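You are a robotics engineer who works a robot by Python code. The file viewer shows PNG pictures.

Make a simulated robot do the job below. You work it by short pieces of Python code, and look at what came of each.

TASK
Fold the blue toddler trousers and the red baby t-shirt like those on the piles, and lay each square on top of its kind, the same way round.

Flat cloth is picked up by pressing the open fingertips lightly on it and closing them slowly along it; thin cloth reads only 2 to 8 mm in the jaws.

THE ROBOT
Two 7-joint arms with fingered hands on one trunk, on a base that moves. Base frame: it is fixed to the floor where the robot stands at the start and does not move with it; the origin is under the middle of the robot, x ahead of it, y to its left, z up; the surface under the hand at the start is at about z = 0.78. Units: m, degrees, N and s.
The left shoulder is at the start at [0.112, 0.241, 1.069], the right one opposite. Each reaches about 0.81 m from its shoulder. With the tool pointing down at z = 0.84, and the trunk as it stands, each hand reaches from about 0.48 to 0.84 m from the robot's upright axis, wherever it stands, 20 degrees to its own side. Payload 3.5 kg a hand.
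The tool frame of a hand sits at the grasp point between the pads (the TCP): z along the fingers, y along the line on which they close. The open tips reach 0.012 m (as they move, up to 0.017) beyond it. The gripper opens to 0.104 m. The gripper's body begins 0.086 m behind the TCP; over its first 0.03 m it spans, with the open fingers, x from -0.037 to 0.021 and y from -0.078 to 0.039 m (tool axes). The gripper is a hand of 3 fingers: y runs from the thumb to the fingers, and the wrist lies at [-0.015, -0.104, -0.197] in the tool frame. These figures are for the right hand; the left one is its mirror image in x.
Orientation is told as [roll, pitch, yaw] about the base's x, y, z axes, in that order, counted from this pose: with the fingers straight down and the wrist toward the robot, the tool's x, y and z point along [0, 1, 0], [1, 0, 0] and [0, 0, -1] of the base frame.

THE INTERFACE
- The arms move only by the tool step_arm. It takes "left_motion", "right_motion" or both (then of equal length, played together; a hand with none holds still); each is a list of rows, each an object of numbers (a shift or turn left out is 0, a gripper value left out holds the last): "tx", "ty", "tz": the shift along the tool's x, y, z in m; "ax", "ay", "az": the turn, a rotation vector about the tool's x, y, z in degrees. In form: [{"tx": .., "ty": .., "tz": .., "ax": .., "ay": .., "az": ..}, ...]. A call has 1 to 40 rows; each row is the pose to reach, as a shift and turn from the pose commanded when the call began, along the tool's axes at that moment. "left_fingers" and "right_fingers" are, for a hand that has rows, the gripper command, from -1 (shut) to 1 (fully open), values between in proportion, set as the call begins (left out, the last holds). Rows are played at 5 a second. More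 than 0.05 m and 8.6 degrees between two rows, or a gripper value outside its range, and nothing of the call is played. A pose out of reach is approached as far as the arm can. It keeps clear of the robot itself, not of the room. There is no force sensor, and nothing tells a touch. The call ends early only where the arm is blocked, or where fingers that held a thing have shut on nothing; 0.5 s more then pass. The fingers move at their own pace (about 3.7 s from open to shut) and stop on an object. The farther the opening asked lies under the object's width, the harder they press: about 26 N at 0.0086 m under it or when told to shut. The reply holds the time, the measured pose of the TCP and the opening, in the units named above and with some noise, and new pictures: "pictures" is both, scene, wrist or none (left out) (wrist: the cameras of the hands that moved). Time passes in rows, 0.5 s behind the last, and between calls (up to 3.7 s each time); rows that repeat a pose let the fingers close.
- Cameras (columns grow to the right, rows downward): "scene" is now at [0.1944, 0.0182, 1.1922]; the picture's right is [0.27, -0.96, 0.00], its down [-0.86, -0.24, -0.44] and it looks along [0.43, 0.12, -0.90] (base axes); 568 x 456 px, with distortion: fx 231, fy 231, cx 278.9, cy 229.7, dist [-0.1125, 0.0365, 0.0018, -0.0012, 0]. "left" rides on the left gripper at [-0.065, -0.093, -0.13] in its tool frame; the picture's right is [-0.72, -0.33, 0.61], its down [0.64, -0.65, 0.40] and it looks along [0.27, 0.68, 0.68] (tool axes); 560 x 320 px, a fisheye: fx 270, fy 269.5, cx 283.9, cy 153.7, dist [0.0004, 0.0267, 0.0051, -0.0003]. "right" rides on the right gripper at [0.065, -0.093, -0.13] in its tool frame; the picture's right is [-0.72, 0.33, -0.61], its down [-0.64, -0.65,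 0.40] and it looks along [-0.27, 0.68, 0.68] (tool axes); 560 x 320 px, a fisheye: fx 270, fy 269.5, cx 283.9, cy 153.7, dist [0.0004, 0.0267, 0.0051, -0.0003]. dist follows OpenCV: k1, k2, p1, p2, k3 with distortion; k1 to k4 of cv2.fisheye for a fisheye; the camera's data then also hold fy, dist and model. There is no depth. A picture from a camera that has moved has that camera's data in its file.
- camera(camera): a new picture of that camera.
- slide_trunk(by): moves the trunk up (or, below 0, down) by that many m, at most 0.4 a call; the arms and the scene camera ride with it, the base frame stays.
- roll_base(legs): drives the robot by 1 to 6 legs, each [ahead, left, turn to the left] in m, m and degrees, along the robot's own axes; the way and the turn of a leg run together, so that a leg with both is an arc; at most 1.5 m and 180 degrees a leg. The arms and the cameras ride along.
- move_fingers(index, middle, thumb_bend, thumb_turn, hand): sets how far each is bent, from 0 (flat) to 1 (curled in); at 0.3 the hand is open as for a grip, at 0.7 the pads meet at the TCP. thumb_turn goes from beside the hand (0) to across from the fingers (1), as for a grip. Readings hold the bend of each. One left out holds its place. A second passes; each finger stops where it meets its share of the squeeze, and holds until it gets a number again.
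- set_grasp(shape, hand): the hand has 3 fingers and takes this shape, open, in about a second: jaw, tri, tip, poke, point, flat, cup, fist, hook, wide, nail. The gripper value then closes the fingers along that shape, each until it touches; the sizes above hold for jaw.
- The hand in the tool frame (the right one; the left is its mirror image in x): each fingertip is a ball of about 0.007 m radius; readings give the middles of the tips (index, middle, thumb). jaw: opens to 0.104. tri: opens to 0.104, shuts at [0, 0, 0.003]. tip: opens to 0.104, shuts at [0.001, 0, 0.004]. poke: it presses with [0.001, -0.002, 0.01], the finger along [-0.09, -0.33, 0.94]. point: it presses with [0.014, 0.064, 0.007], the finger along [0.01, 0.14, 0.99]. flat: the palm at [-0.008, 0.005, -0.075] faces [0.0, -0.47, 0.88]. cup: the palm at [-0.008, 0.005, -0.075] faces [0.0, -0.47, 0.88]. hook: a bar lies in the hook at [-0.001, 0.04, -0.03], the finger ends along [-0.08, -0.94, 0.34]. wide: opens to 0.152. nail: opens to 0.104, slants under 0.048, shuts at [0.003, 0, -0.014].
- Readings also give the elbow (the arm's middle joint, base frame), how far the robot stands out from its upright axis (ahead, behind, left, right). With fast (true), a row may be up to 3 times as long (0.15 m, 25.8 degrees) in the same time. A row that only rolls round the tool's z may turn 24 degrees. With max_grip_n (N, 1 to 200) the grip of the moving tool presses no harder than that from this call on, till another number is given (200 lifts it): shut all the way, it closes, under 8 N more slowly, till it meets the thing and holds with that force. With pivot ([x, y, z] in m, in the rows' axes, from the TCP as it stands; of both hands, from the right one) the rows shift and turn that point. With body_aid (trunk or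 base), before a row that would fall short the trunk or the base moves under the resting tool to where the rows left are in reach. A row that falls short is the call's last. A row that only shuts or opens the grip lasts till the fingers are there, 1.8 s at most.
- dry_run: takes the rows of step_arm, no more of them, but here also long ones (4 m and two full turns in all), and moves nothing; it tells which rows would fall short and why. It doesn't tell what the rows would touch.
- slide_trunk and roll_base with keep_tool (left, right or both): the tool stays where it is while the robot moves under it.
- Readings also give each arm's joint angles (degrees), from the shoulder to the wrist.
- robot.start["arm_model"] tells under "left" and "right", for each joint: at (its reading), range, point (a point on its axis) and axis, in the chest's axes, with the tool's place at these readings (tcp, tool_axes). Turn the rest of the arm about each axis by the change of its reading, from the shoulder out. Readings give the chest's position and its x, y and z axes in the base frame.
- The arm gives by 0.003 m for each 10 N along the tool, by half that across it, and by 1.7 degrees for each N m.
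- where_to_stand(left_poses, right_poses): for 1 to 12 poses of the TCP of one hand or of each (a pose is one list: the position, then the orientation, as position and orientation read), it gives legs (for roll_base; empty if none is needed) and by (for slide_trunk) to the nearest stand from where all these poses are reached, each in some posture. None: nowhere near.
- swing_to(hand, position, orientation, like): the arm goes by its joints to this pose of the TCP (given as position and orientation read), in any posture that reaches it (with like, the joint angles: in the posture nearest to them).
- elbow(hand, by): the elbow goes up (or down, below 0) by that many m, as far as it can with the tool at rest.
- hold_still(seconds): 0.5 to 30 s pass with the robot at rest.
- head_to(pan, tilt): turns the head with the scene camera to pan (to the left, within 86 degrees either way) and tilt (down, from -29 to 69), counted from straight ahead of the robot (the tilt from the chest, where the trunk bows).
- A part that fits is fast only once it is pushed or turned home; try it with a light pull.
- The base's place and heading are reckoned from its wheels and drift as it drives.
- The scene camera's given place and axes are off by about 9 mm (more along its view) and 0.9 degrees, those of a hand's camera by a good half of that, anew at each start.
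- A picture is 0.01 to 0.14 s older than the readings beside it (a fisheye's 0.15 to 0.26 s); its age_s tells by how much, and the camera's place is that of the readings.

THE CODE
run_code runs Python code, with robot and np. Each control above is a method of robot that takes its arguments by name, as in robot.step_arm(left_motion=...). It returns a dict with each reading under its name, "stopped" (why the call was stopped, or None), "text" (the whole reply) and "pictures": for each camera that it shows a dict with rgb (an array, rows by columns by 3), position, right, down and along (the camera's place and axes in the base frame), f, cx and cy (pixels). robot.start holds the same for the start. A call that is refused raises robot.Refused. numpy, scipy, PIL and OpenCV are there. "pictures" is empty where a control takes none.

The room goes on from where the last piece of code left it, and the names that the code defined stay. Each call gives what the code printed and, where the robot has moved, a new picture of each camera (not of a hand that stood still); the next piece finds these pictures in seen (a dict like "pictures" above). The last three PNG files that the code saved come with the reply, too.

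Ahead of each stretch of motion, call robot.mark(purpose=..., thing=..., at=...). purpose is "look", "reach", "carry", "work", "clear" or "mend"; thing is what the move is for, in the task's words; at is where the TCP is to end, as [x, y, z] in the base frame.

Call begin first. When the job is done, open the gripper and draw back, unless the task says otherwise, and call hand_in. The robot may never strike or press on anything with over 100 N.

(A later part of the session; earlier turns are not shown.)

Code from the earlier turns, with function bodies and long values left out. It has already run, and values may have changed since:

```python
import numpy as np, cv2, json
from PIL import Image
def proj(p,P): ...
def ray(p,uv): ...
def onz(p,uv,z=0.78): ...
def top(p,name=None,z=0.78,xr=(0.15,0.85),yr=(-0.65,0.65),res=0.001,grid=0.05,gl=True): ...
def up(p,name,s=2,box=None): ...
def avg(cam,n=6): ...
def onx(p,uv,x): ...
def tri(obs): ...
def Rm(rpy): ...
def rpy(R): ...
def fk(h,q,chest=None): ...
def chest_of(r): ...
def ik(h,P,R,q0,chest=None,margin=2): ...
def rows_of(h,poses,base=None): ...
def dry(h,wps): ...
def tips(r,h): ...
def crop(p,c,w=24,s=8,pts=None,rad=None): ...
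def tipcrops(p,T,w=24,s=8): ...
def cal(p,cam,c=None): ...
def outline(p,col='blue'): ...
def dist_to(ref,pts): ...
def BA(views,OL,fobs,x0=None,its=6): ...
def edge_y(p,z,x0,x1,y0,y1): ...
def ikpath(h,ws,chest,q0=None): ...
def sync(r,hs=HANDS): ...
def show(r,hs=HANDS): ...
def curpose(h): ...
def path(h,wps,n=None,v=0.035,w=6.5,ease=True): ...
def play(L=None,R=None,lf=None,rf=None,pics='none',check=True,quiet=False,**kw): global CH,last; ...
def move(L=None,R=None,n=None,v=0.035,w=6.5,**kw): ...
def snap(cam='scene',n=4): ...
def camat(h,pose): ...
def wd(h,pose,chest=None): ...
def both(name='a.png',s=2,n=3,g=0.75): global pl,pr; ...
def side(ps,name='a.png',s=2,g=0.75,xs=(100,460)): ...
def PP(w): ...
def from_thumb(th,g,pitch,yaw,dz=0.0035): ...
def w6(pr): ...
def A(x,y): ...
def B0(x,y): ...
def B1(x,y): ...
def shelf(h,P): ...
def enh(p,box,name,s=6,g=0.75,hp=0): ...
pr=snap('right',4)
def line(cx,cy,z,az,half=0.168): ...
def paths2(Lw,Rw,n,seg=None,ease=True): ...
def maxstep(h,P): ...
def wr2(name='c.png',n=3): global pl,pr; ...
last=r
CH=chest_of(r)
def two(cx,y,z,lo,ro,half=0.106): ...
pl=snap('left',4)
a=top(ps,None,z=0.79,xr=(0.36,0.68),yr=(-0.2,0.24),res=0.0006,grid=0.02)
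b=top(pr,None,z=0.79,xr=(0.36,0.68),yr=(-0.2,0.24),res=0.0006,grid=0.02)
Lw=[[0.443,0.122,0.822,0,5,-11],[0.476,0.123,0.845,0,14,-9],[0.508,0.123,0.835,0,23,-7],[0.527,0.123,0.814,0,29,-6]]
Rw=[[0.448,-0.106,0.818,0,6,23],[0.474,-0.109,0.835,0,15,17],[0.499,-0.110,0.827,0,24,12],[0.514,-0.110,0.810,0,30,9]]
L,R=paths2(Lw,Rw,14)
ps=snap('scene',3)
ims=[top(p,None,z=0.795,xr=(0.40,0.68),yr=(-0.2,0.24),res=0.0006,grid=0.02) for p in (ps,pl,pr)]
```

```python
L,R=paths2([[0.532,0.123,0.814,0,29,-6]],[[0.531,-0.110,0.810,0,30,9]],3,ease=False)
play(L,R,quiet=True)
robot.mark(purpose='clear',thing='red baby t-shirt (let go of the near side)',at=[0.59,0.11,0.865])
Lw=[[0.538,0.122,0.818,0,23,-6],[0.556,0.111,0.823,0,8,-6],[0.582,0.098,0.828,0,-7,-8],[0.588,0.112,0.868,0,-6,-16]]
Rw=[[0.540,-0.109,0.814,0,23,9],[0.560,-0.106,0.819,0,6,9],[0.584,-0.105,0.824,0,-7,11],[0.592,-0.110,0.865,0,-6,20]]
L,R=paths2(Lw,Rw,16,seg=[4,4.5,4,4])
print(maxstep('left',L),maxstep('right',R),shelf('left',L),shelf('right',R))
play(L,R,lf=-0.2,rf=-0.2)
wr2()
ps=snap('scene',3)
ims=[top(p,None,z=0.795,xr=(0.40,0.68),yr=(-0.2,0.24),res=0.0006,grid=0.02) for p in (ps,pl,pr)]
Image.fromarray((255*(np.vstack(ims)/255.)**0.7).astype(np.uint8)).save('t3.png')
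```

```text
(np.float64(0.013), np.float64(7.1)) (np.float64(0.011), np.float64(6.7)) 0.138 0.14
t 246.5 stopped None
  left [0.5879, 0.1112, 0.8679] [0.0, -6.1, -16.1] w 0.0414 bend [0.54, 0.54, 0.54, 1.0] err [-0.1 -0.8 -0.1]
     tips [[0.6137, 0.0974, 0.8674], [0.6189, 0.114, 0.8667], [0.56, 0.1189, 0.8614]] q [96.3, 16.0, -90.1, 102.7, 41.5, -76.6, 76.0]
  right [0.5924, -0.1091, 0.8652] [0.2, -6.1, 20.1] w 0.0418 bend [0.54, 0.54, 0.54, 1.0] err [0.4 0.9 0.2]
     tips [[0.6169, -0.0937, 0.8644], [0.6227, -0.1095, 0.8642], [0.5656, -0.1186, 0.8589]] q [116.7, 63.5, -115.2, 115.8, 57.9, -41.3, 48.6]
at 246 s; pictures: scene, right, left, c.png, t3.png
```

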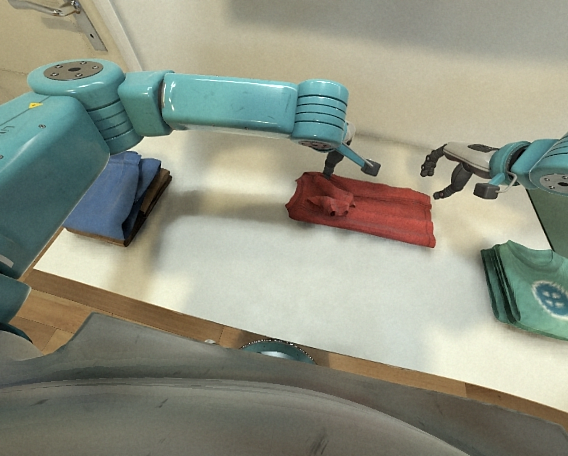

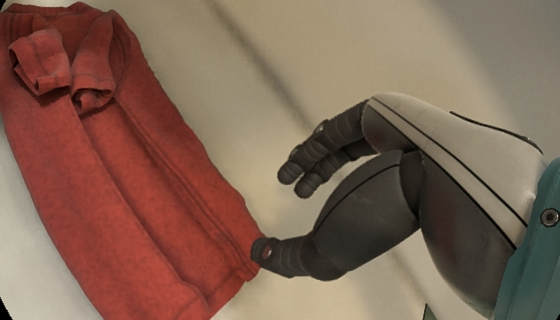

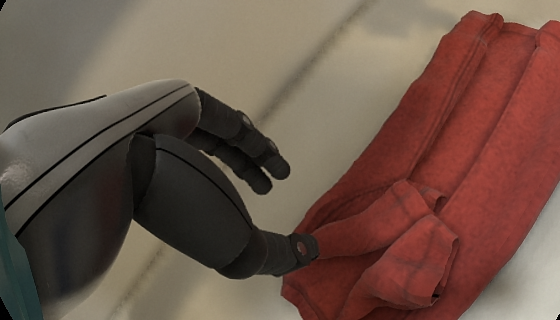

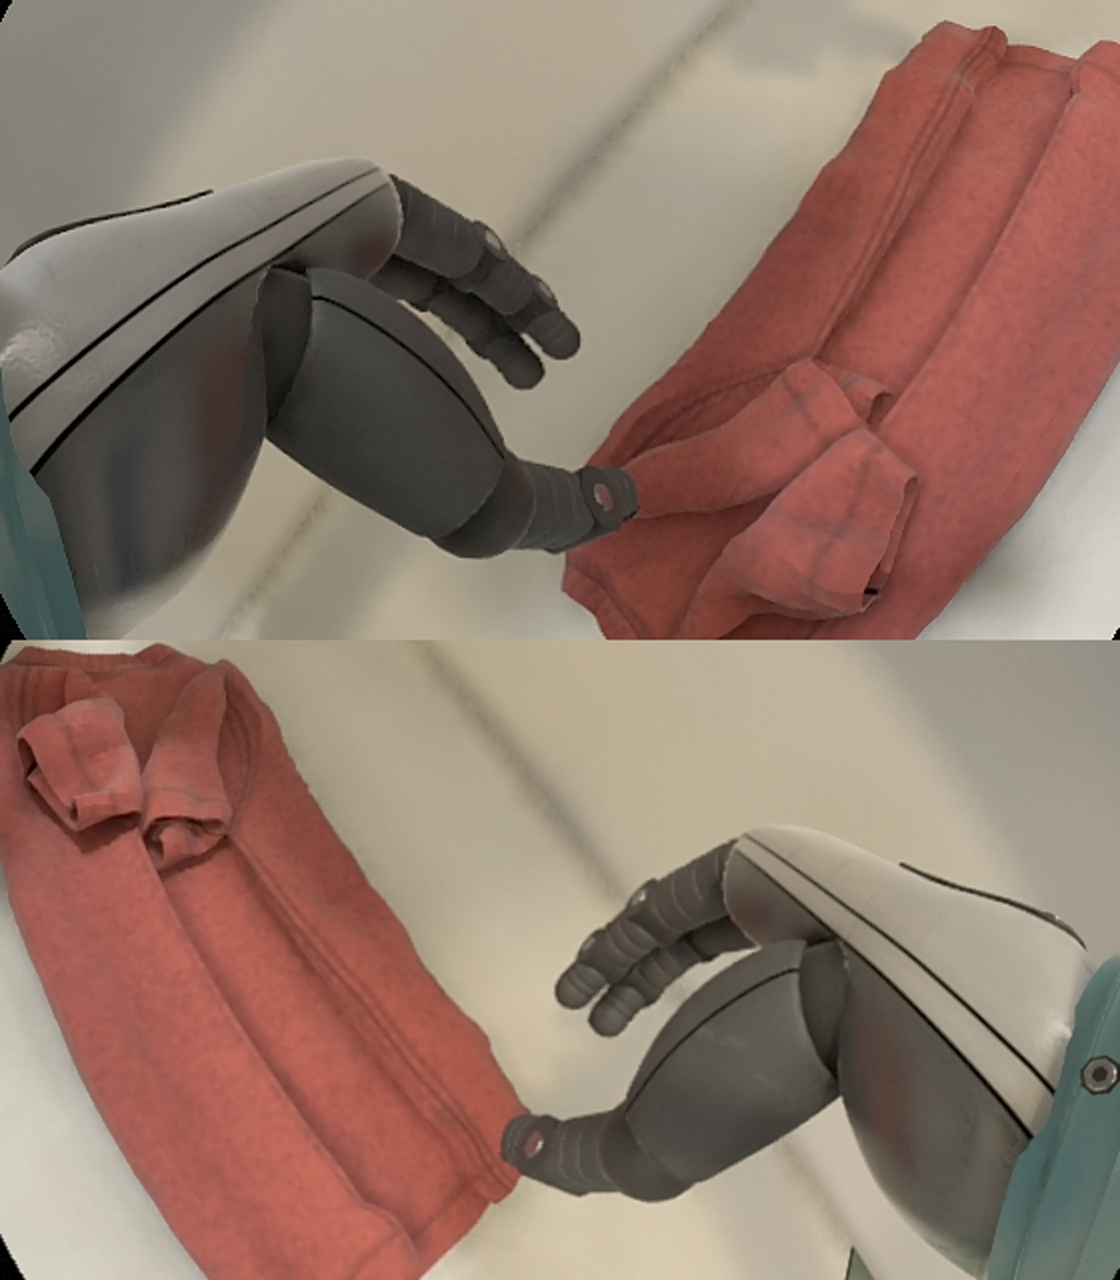

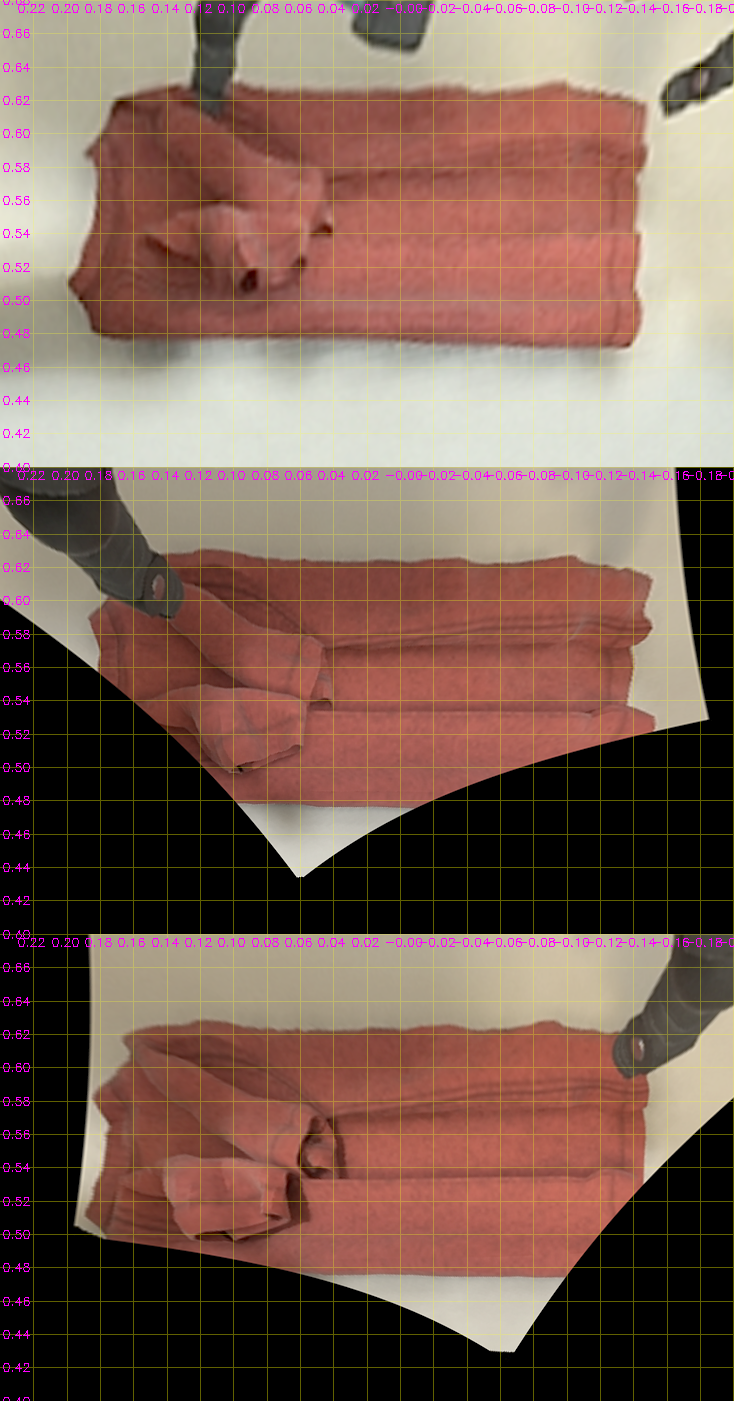

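```python
def chain(h,wps,q0,chest,n=6,start=None,pr_=True):
    q=np.array(q0,float);prev=start
    for w in wps:
        seq=[w] if prev is None else [np.array(prev)+(np.array(w)-np.array(prev))*k/n for k in range(1,n+1)]
        for x in seq:
            q,e,a=ik(h,np.array(x[:3]),Rm(x[3:]),q,chest)
        prev=w
        if pr_: print(h,np.round(w,3).tolist(),'q',q.round(0).tolist(),'e %.1f %.1f'%(e,a),'wd',wd(h,w,chest),'elb',fk(h,q,chest)[2][3].round(2))
    return q
for dy in (-0.10,):
    ch=(CH[0]+[0,dy,0],CH[1])
    Lw=[[0.588,0.112+dy,0.868,0,-6,-16],[0.497,0.17,0.80,0,0,-90],[0.497,0.02,0.92,0,12,-90],[0.497,-0.10,0.83,0,25,-90],[0.497,-0.15,0.84,0,0,-90]]
    Rw=[[0.592,-0.11+dy,0.865,0,-6,20],[0.605,0.165,0.80,0,0,90],[0.605,0.02,0.92,0,-12,90],[0.605,-0.10,0.83,0,-25,90],[0.605,-0.15,0.84,0,0,90],[0.58,-0.15,0.88,0,0,0],[0.55,-0.13,0.80,0,13,-90],[0.55,-0.10,0.80,0,40,-90],[0.52,-0.1,1.0,0,40,-90],[0.36,-0.33,1.0,0,30,0],[0.47,-0.33,0.86,0,40,0]]
    chain('left',Lw,last['left_joint angles'],ch)
    chain('right',Rw,last['right_joint angles'],ch)
```

```text
left [0.588, 0.012, 0.868, 0.0, -6.0, -16.0] q [96.0, 16.0, -90.0, 103.0, 42.0, -77.0, 76.0] e 0.0 0.0 wd 0.408 elb [0.43 0.34 1.06]
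left [0.497, 0.17, 0.8, 0.0, 0.0, -90.0] q [89.0, 50.0, -91.0, 107.0, 102.0, -52.0, -42.0] e 0.0 0.0 wd 0.392 elb [0.34 0.49 1.04]
left [0.497, 0.02, 0.92, 0.0, 12.0, -90.0] q [109.0, 18.0, -89.0, 96.0, 101.0, -67.0, -13.0] e 0.0 0.0 wd 0.431 elb [0.43 0.35 1.12]
left [0.497, -0.1, 0.83, 0.0, 25.0, -90.0] q [102.0, -16.0, -98.0, 60.0, 97.0, -71.0, -15.0] e 0.0 0.0 wd 0.532 elb [0.41 0.17 1.09]
left [0.497, -0.15, 0.84, 0.0, 0.0, -90.0] q [96.0, -6.0, -92.0, 72.0, 93.0, -51.0, -15.0] e 0.0 0.0 wd 0.504 elb [0.43 0.22 1.06]
right [0.592, -0.21, 0.865, 0.0, -6.0, 20.0] q [117.0, 64.0, -115.0, 116.0, 58.0, -42.0, 49.0] e 0.0 0.0 wd 0.357 elb [ 0.29 -0.46  1.12]
right [0.605, 0.165, 0.8, 0.0, 0.0, 90.0] q [93.0, -7.0, -92.0, 43.0, 111.0, -55.0, -50.0] e 0.0 0.0 wd 0.561 elb [ 0.42 -0.13  1.04]
right [0.605, 0.02, 0.92, 0.0, -12.0, 90.0] q [98.0, 27.0, -82.0, 76.0, 120.0, -59.0, -51.0] e 0.0 0.0 wd 0.494 elb [ 0.41 -0.31  1.07]
right [0.605, -0.1, 0.83, 0.0, -25.0, 90.0] q [78.0, 41.0, -72.0, 69.0, 134.0, -64.0, -82.0] e 0.0 0.0 wd 0.511 elb [ 0.36 -0.38  1.  ]
right [0.605, -0.15, 0.84, 0.0, 0.0, 90.0] q [93.0, 42.0, -83.0, 75.0, 115.0, -69.0, -64.0] e 0.0 0.0 wd 0.494 elb [ 0.37 -0.38  1.05]
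right [0.58, -0.15, 0.88, 0.0, 0.0, 0.0] q [97.0, 50.0, -86.0, 119.0, 51.0, -78.0, 72.0] e 0.0 0.0 wd 0.346 elb [ 0.35 -0.41  1.07]
right [0.55, -0.13, 0.8, 0.0, 13.0, -90.0] q [86.0, 28.0, -83.0, 97.0, 65.0, -113.0, 155.0] e 0.0 0.0 wd 0.429 elb [ 0.4  -0.32  1.02]
right [0.55, -0.1, 0.8, 0.0, 40.0, -90.0] q [79.0, 39.0, -71.0, 101.0, 73.0, -93.0, 148.0] e 0.0 0.0 wd 0.413 elb [ 0.36 -0.37  1.  ]
right [0.52, -0.1, 1.0, 0.0, 40.0, -90.0] q [100.0, 38.0, -62.0, 106.0, 96.0, -113.0, 158.0] e 0.0 0.0 wd 0.396 elb [ 0.38 -0.37  1.09]
right [0.36, -0.33, 1.0, 0.0, 30.0, 0.0] q [102.0, 88.0, -60.0, 128.0, 104.0, -107.0, 42.0] e 0.0 0.0 wd 0.305 elb [ 0.17 -0.5   1.11]
right [0.47, -0.33, 0.86, 0.0, 40.0, 0.0] q [88.0, 68.0, -74.0, 102.0, 86.0, -96.0, 32.0] e 0.0 0.0 wd 0.412 elb [ 0.27 -0.47  1.07]
at 246 s; pictures: none, as the robot has not moved
```

```python
robot.mark(purpose='reach',thing='red baby t-shirt (shoulder corners)',at=[0.497,0.17,0.80])
r=robot.roll_base(legs=[[0,-0.10,0]],keep_tool='both')
sync(r);last=r;CH=chest_of(r);show(r);print(r['robot x, y, heading'],r['chest position'])
ps=snap('scene',4)
top(ps,'top.png',z=0.792,xr=(0.40,0.70),yr=(-0.2,0.26),res=0.0004,grid=0.02)
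```

```text
t 249.3 stopped None
  left [0.5876, 0.1112, 0.8677] [0.0, -6.1, -16.1] w 0.0414 bend [0.54, 0.54, 0.54, 1.0] err [0. 0. 0.]
     tips [[0.6134, 0.0974, 0.8672], [0.6186, 0.114, 0.8665], [0.5597, 0.1189, 0.8612]] q [95.5, 34.5, -89.5, 114.2, 42.5, -71.7, 70.8]
  right [0.5918, -0.1091, 0.8651] [0.2, -6.1, 20.1] w 0.0418 bend [0.54, 0.54, 0.54, 1.0] err [0. 0. 0.]
     tips [[0.6163, -0.0937, 0.8643], [0.6221, -0.1095, 0.8641], [0.565, -0.1186, 0.8588]] q [112.7, 47.8, -110.7, 116.9, 48.9, -50.7, 67.5]
[0.0311, 0.0406, 0.1] [0.1122, 0.0412, 1.1004]
at 249 s; pictures: scene, top.png
```

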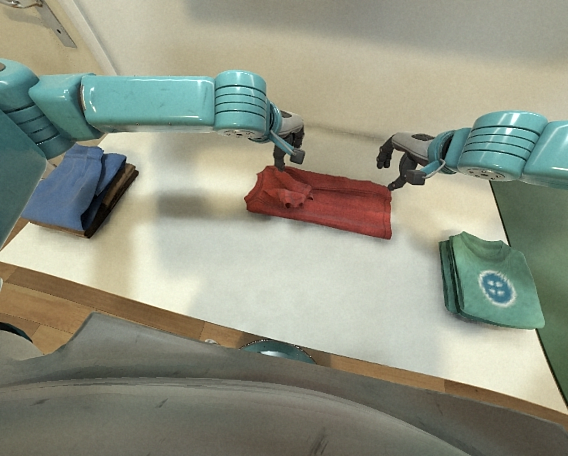

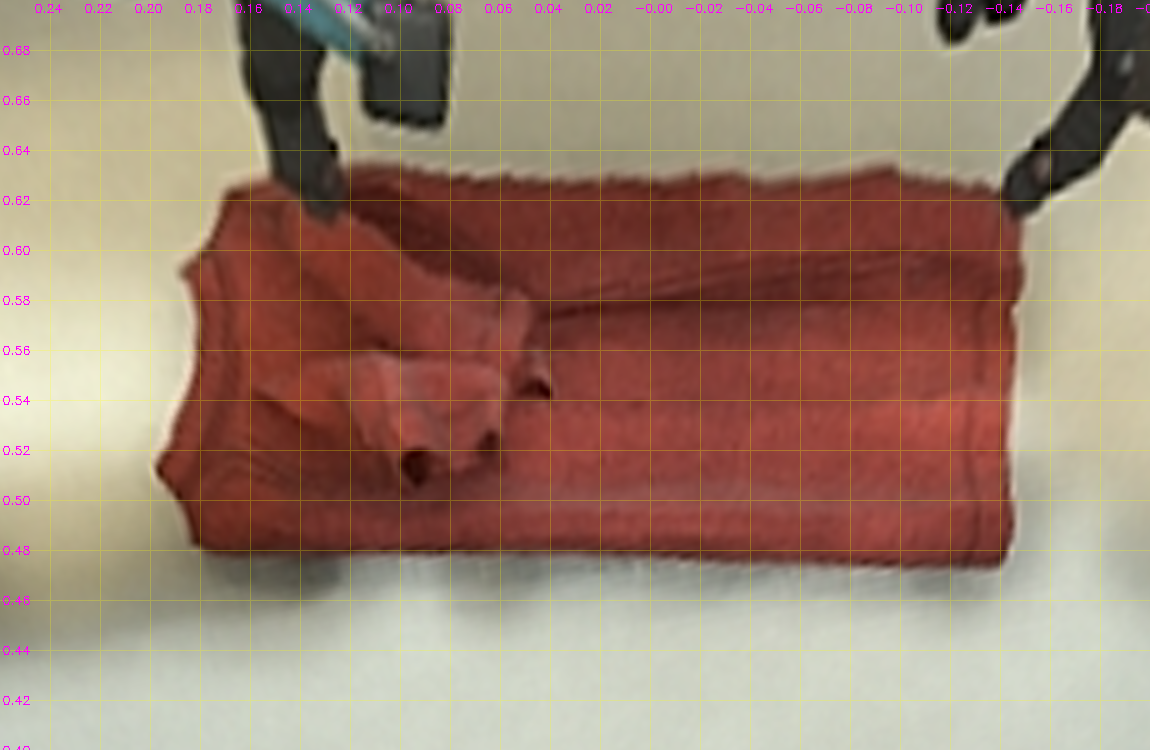

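```python
top(ps,'g.png',z=0.832,xr=(0.28,0.56),yr=(-0.46,-0.18),res=0.0004,grid=0.02)
enh(ps,(420,215,568,345),'e.png',s=7)
enh(ps,(10,130,160,250),'e2.png',s=7)
```

```text
at 249 s; pictures: g.png, e.png, e2.png
```

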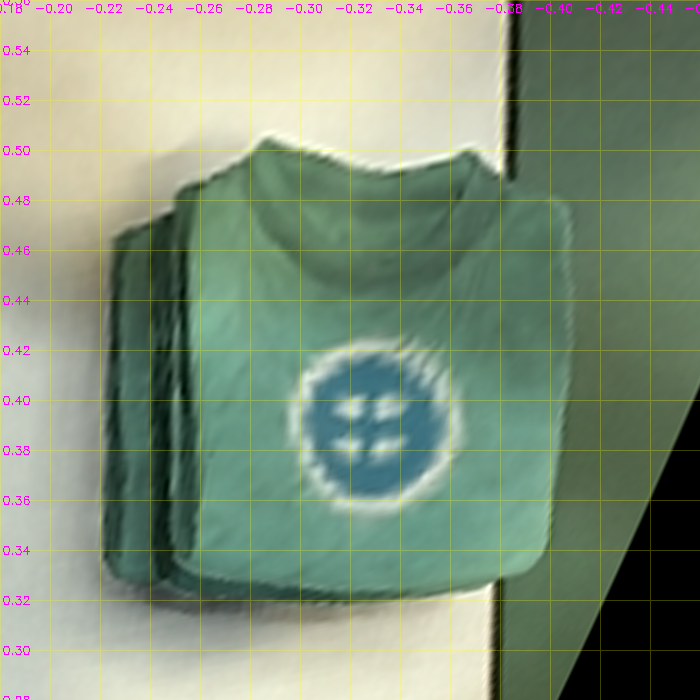

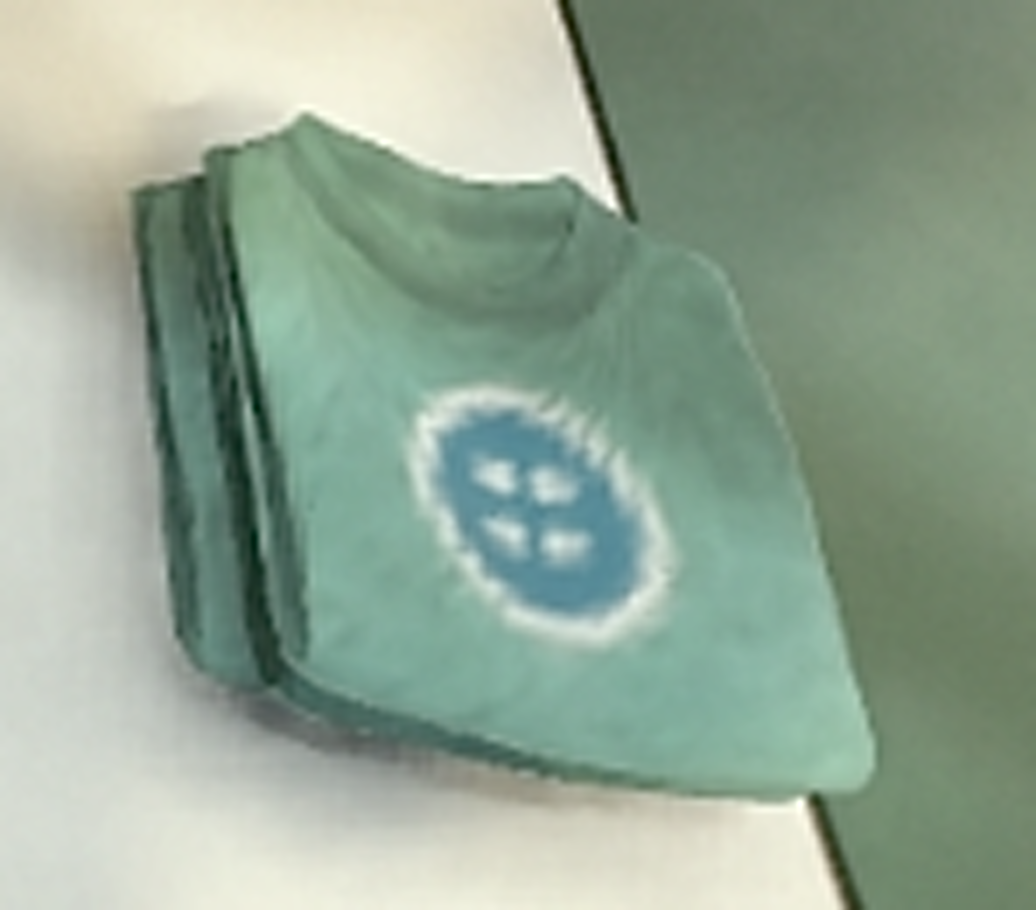

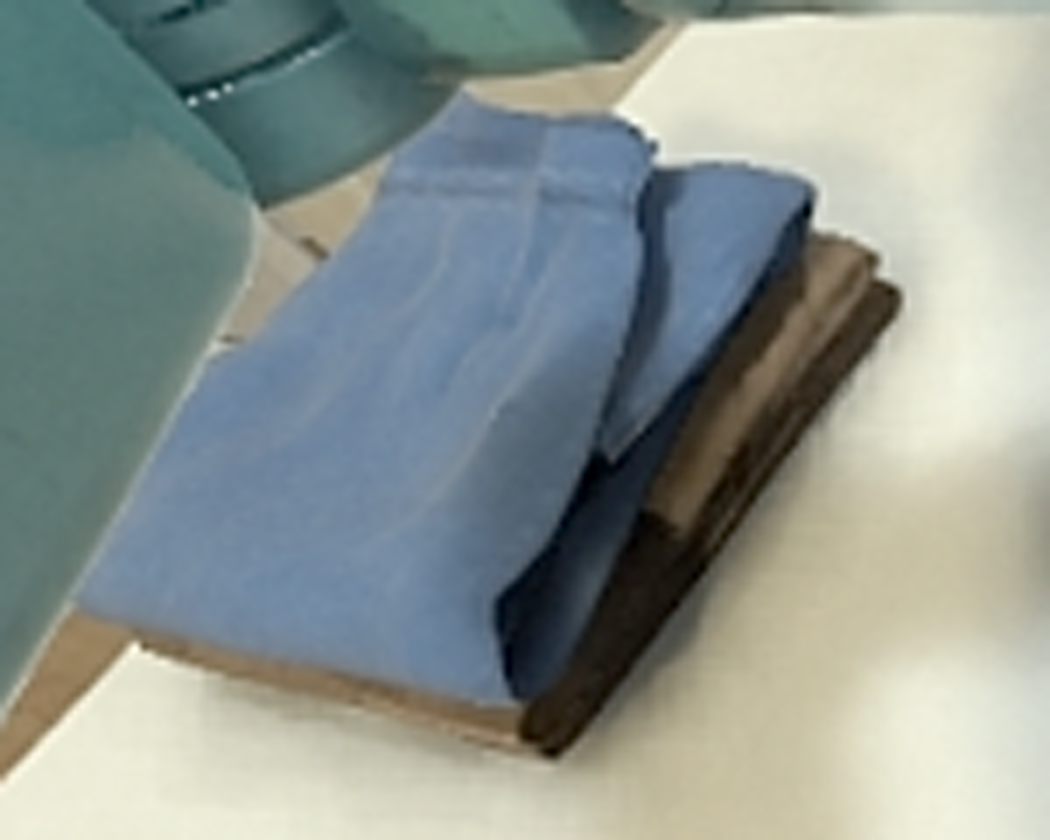

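```python
def spheres(h,pose):
    s=1 if h=='left' else -1;p,R=pose
    S=[([0.015*s,-0.104,-0.197],0.06),([-0.065*s,-0.093,-0.13],0.028),([-0.03*s,-0.09,-0.14],0.015),([0.008*s,0.005,-0.10],0.035),([0.008*s,-0.05,-0.11],0.035),([0.01*s,-0.07,-0.15],0.045),([0,0.04,-0.06],0.025),([0,0.03,-0.01],0.02),([0,-0.03,-0.01],0.012),([0,-0.05,-0.06],0.025)]
    return [(p+R@np.array(o),r) for o,r in S]
def gap(L,R):
    return round(min(np.linalg.norm(a-b)-ra-rb for l,r in zip(L,R) for a,ra in spheres('left',l) for b,rb in spheres('right',r)),3)
Lw=[[0.535,0.155,0.868,0,-4,-55],[0.502,0.176,0.845,0,-2,-84],[0.497,0.177,0.826,0,-2,-90]]
Rw=[[0.602,-0.01,0.872,0,-3,55],[0.607,0.115,0.866,0,0,84],[0.607,0.162,0.848,0,2,90],[0.606,0.169,0.826,0,2,90]]
L=path('left',Lw,14);R=path('right',Rw,18);L=L+[L[-1]]*4
print(maxstep('left',L),maxstep('right',R),shelf('left',L),shelf('right',R),gap(L,R),gap(L[-1:],R[-1:]))
print(robot.dry_run(left_motion=rows_of('left',L),right_motion=rows_of('right',R))['text'])
```

```text
(np.float64(0.013), np.float64(7.0)) (np.float64(0.024), np.float64(6.2)) 0.133 0.107 0.039 0.039
every row is in reach
left fingertips at the last pose, as now bent (base frame): [[0.491, 0.15, 0.823], [0.508, 0.15, 0.823], [0.497, 0.207, 0.822]]
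right fingertips at the last pose, as now bent (base frame): [[0.6, 0.197, 0.82], [0.617, 0.197, 0.82], [0.606, 0.14, 0.823]]
at 249 s; pictures: scene
```

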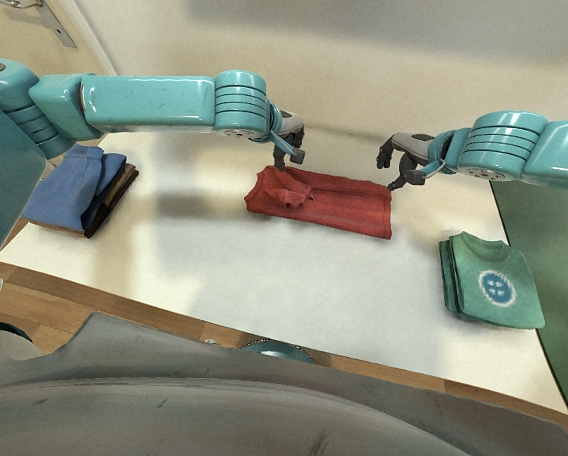

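```python
play(L,R)
wr2()
ims=[top(p,None,z=0.79,xr=(0.44,0.66),yr=(0.04,0.26),res=0.0004,grid=0.02) for p in (pl,pr)]
Image.fromarray((255*(np.hstack(ims)/255.)**0.7).astype(np.uint8)).save('t3.png')
```

```text
t 254.0 stopped None
  left [0.4973, 0.1782, 0.8259] [0.0, -1.8, -90.0] w 0.0414 bend [0.54, 0.54, 0.54, 1.0] err [ 0.3  1.2 -0.1]
     tips [[0.4912, 0.1497, 0.8233], [0.5086, 0.1494, 0.8225], [0.497, 0.2076, 0.8216]] q [91.8, 52.2, -90.0, 107.9, 106.5, -52.8, -43.9]
  right [0.6056, 0.1687, 0.8258] [0.0, 1.9, 90.2] w 0.0418 bend [0.54, 0.54, 0.54, 1.0] err [-0.4 -0.3 -0.2]
     tips [[0.5995, 0.1965, 0.8211], [0.6163, 0.1967, 0.8209], [0.6054, 0.1397, 0.8236]] q [96.2, -9.0, -93.1, 41.0, 112.8, -57.9, -48.7]
at 254 s; pictures: scene, right, left, c.png, t3.png
```

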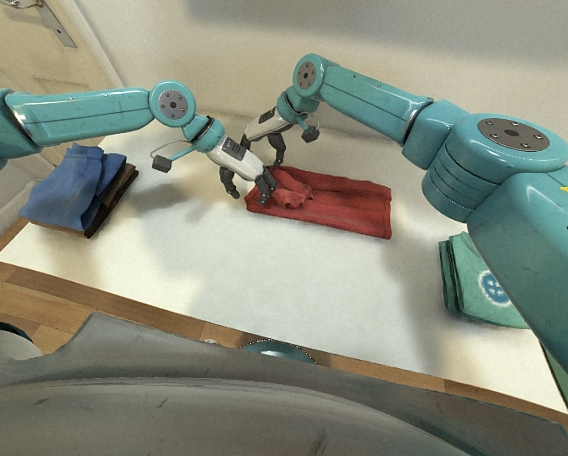

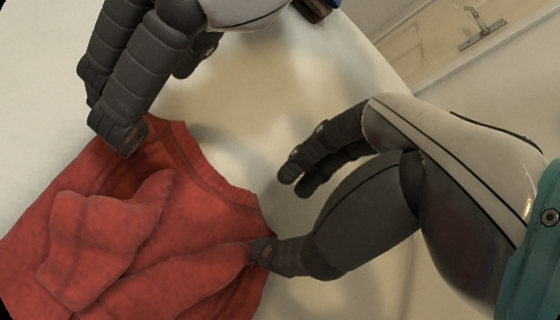

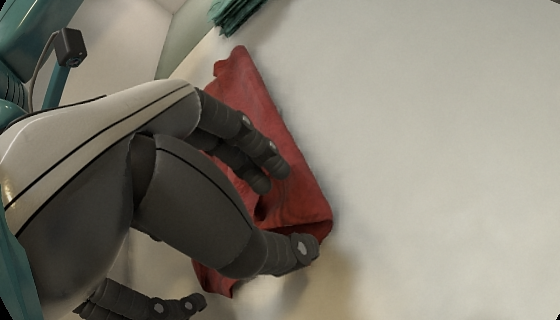

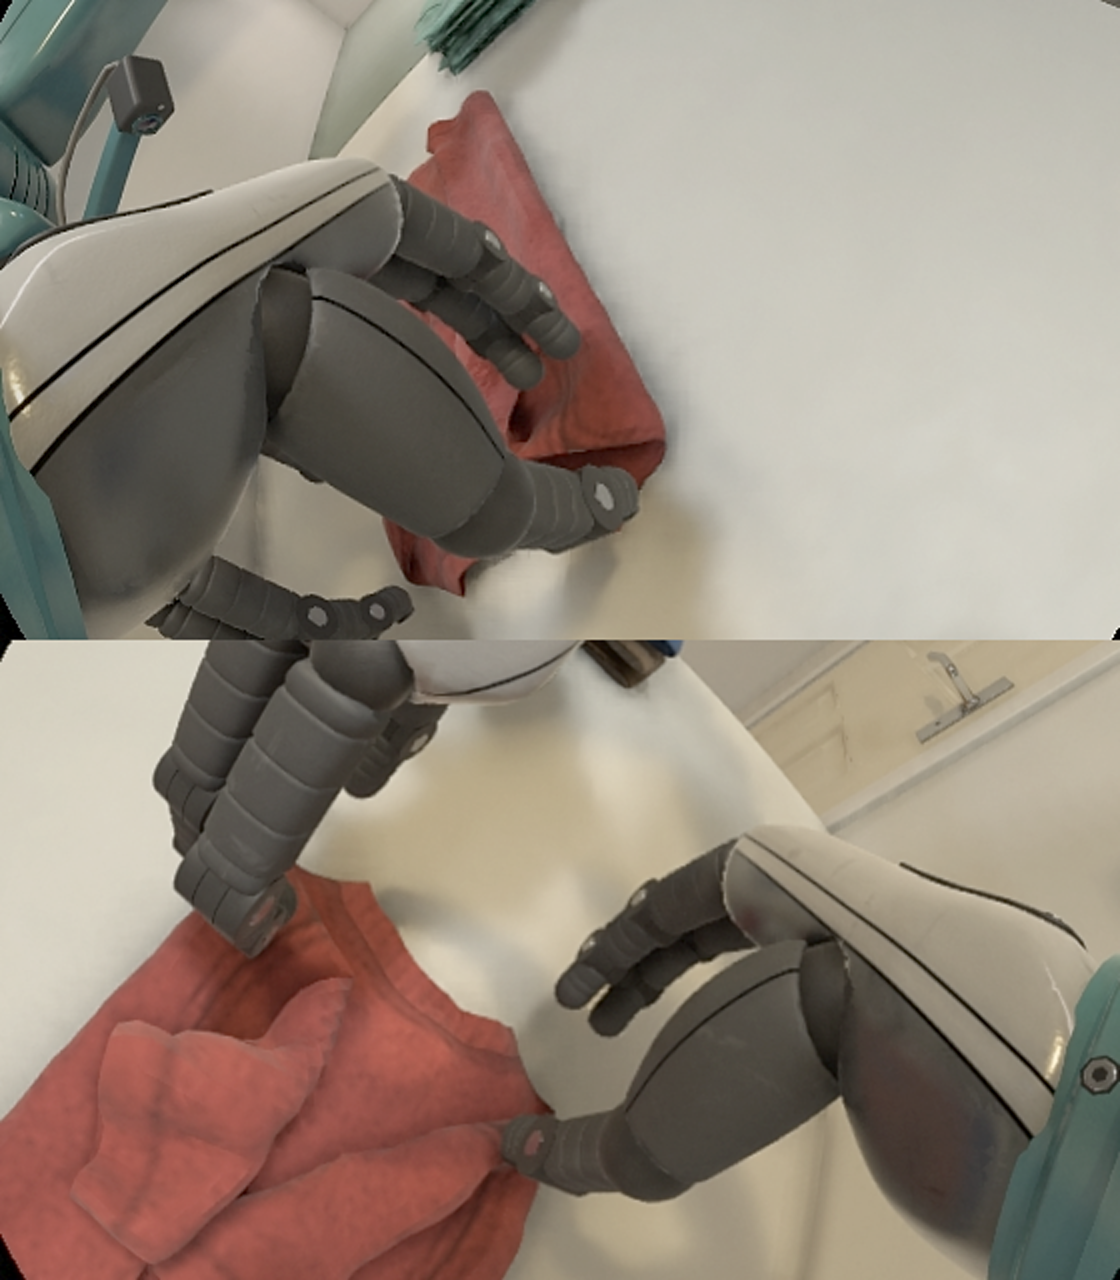

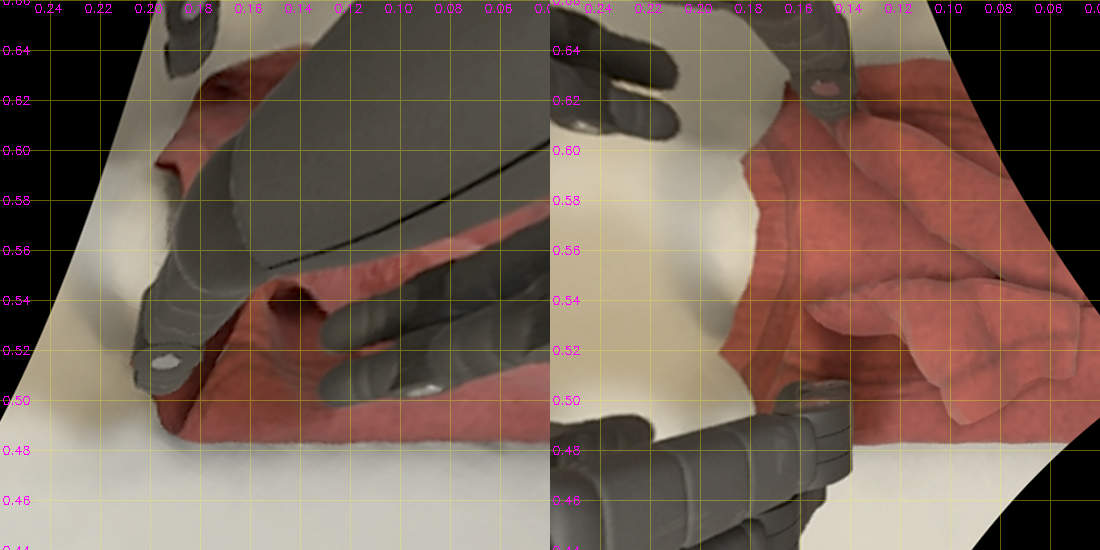

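```python
move(L=[[0.499,0.176,0.7938,0,-2,-90]],R=[[0.605,0.169,0.7946,0,2,90]],n=4)
L=path('left',[[0.499,0.157,0.7925,0,-1,-90]],8,ease=False)
R=path('right',[[0.605,0.150,0.7928,0,1,90]],8,ease=False)
play(L,R,lf=-1,rf=-1)
wr2()
ps=snap('scene',3)
enh(ps,(200,120,400,250),'e.png',s=5)
```

```text
t 255.8 stopped None
  left [0.4992, 0.1767, 0.795] [0.0, -1.9, -90.0] w 0.0414 bend [0.54, 0.54, 0.54, 1.0] err [0.2 0.7 1.2]
     tips [[0.4931, 0.1482, 0.7924], [0.5105, 0.1479, 0.7917], [0.4989, 0.2061, 0.7906]] q [89.1, 50.9, -92.4, 105.3, 105.6, -49.4, -46.9]
  right [0.6049, 0.1694, 0.7946] [-0.1, 2.0, 90.2] w 0.0418 bend [0.54, 0.54, 0.54, 1.0] err [-0.1  0.4  0. ]
     tips [[0.5988, 0.1972, 0.7898], [0.6156, 0.1974, 0.7896], [0.6047, 0.1404, 0.7924]] q [92.4, -10.9, -93.0, 36.9, 111.6, -56.6, -52.1]
t 258.2 stopped None
  left [0.4994, 0.157, 0.7959] [0.2, -1.2, -90.0] w 0.0 bend [0.7, 0.71, 0.7, 1.0] err [0.4 0.  3.4]
     tips [[0.4937, 0.1538, 0.7909], [0.5108, 0.1538, 0.7909], [0.5019, 0.1682, 0.7922]] q [89.9, 47.7, -92.8, 105.4, 102.8, -49.0, -42.3]
  right [0.6043, 0.1524, 0.7952] [-0.1, 0.9, 90.3] w 0.0 bend [0.7, 0.7, 0.68, 1.0] err [-0.7  2.4  2.4]
     tips [[0.5982, 0.1556, 0.7909], [0.6146, 0.1567, 0.7904], [0.6045, 0.1394, 0.7929]] q [93.7, -5.4, -95.8, 44.5, 114.5, -53.9, -50.9]
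at 259 s; pictures: scene, right, left, c.png, e.png
```

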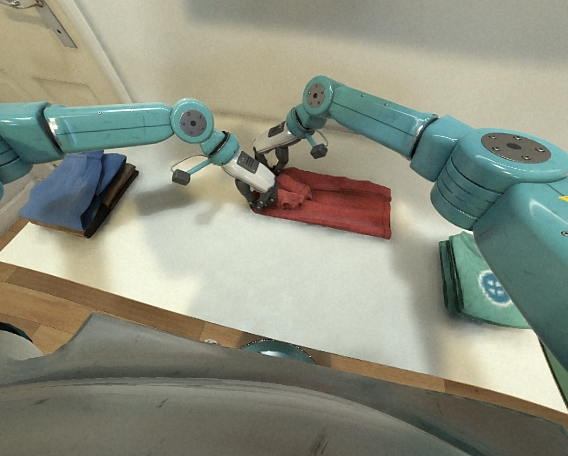

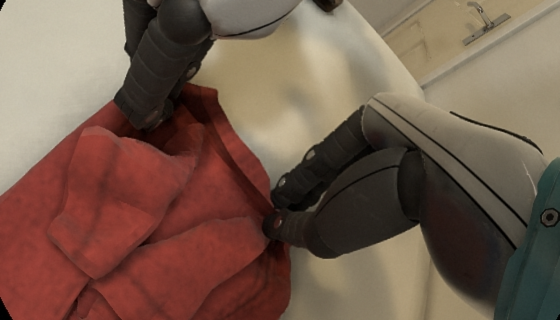

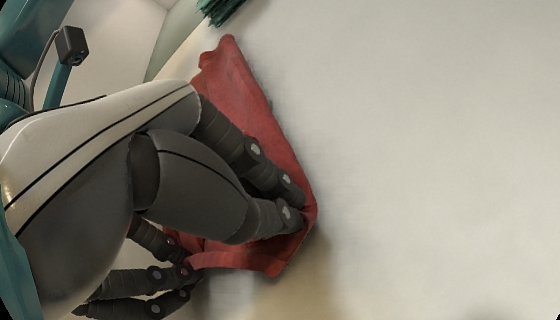

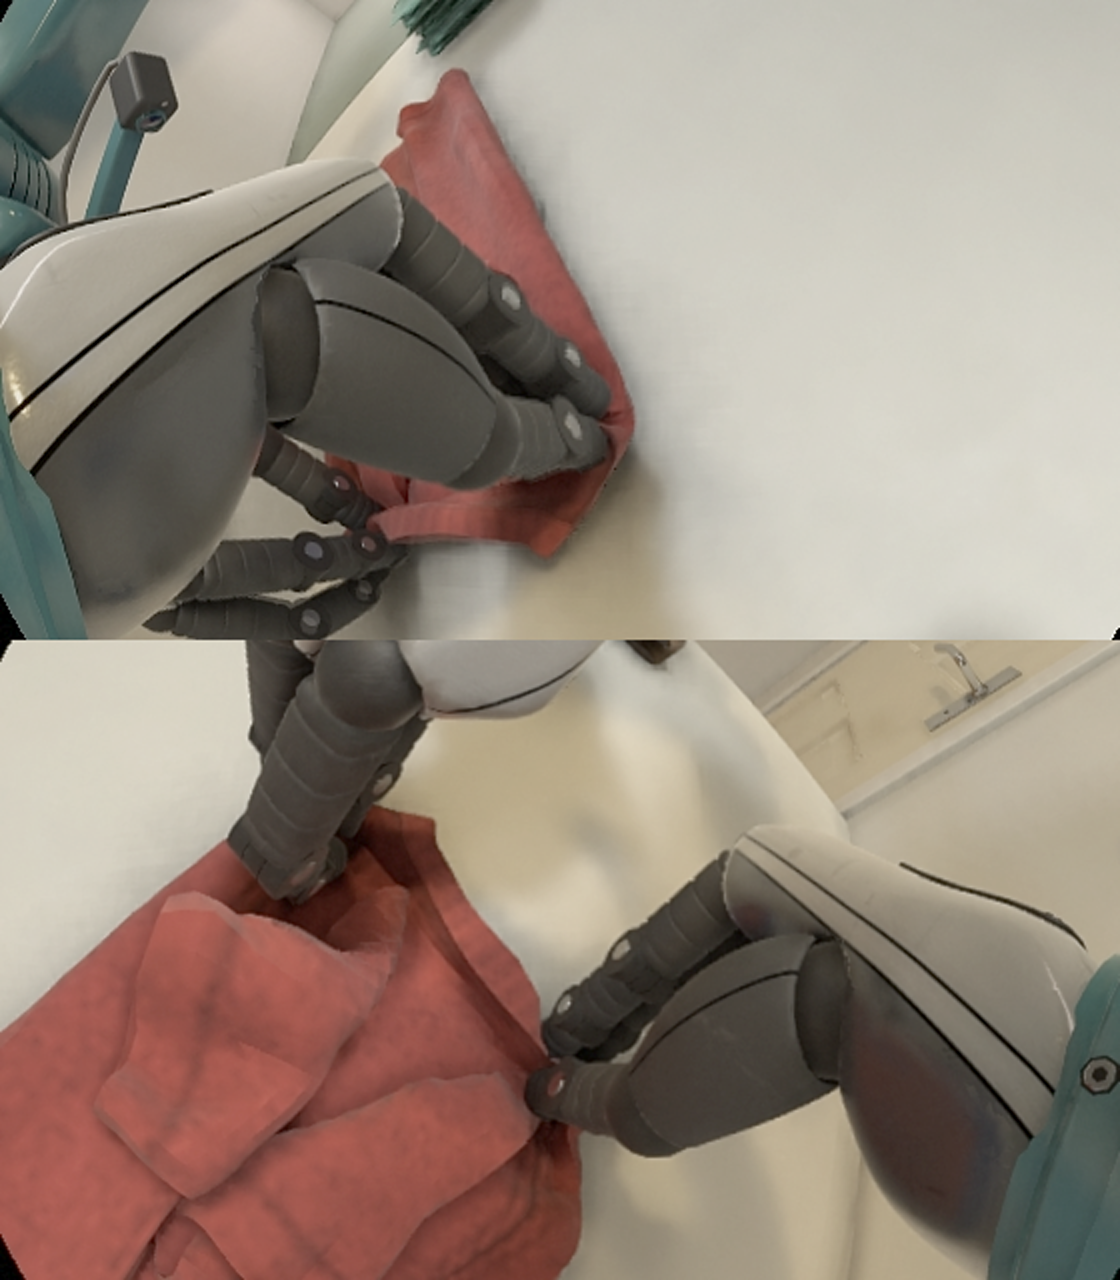

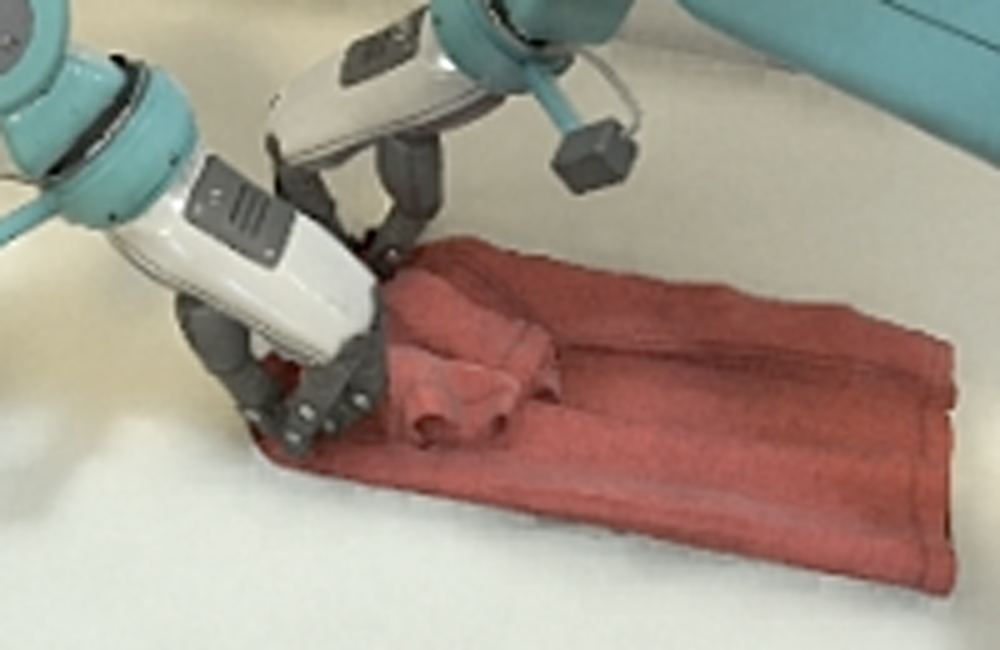

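```python
pl=snap('left',6);pr=snap('right',6)
a=enh(pl,(230,150,340,300),None,s=7,g=0.6,hp=0.6);b=enh(pr,(100,40,240,190),None,s=7,g=0.6,hp=0.6)
Image.fromarray(np.hstack([a,b])).save('e.png')
```

```text
at 259 s; pictures: e.png
```

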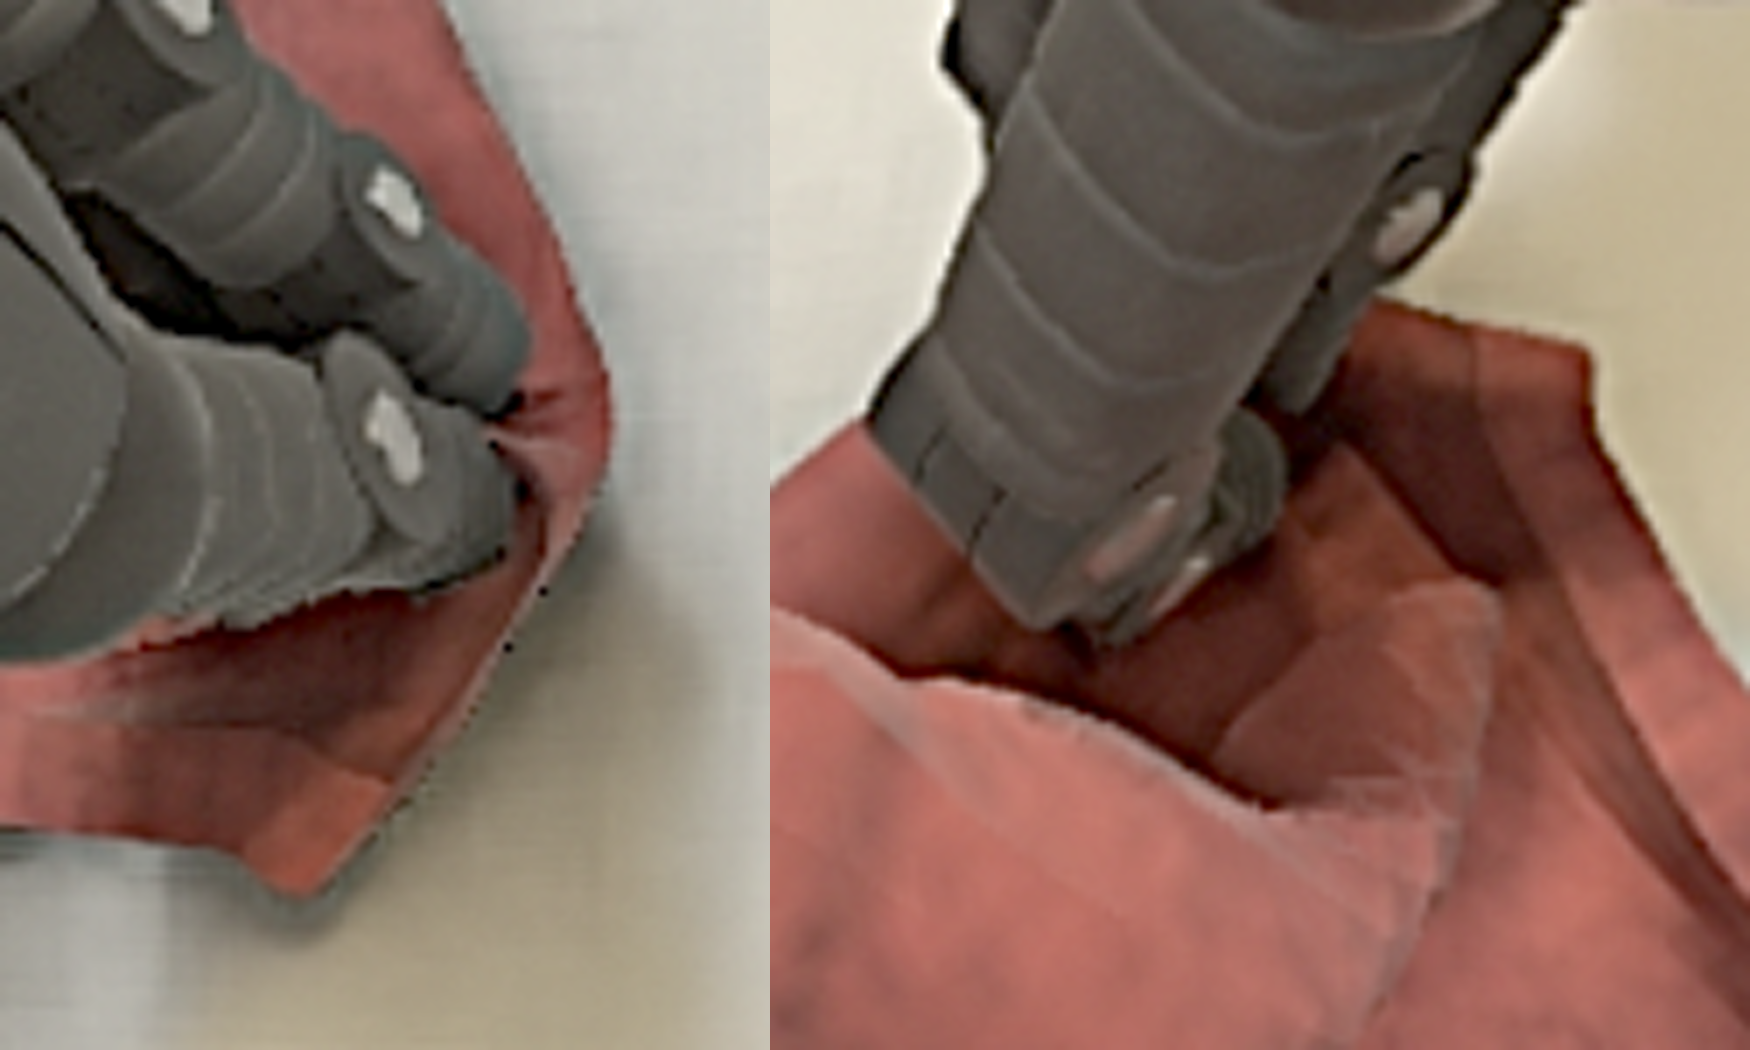

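```python
robot.mark(purpose='work',thing='red baby t-shirt (fold the collar half over the hem half)',at=[0.497,-0.11,0.828])
yz=[(0.141,0.835,3),(0.096,0.89,8),(0.036,0.919,13),(-0.025,0.908,18)]
Lw=[[0.498,y+0.003,z,0,p,-90] for y,z,p in yz];Rw=[[0.605,y-0.004,z,0,-p,90] for y,z,p in yz]
L,R=paths2(Lw,Rw,16)
print(maxstep('left',L),maxstep('right',R),shelf('left',L),shelf('right',R),gap(L,R))
play(L,R)
wr2()
ps=snap('scene',3)
enh(ps,(230,110,430,260),'e.png',s=5)
```

```text
(np.float64(0.025), np.float64(1.8)) (np.float64(0.025), np.float64(1.8)) 0.055 0.101 0.036
t 262.4 stopped None
  left [0.4984, -0.0215, 0.908] [0.3, 18.0, -89.9] w 0.0 bend [0.72, 0.71, 0.7, 1.0] err [0.4 0.5 0. ]
     tips [[0.4923, -0.0183, 0.9074], [0.5065, -0.0244, 0.9032], [0.502, -0.0144, 0.9059]] q [110.8, 6.1, -93.5, 85.6, 101.2, -69.2, -11.5]
  right [0.6045, -0.0282, 0.9071] [0.1, -18.0, 89.8] w 0.0 bend [0.7, 0.7, 0.69, 1.0] err [-0.5  0.8 -0.9]
     tips [[0.599, -0.0255, 0.9049], [0.6186, -0.0232, 0.905], [0.6049, -0.0376, 0.9009]] q [93.2, 35.2, -80.0, 77.3, 127.1, -58.9, -61.2]
at 263 s; pictures: scene, right, left, c.png, e.png
```

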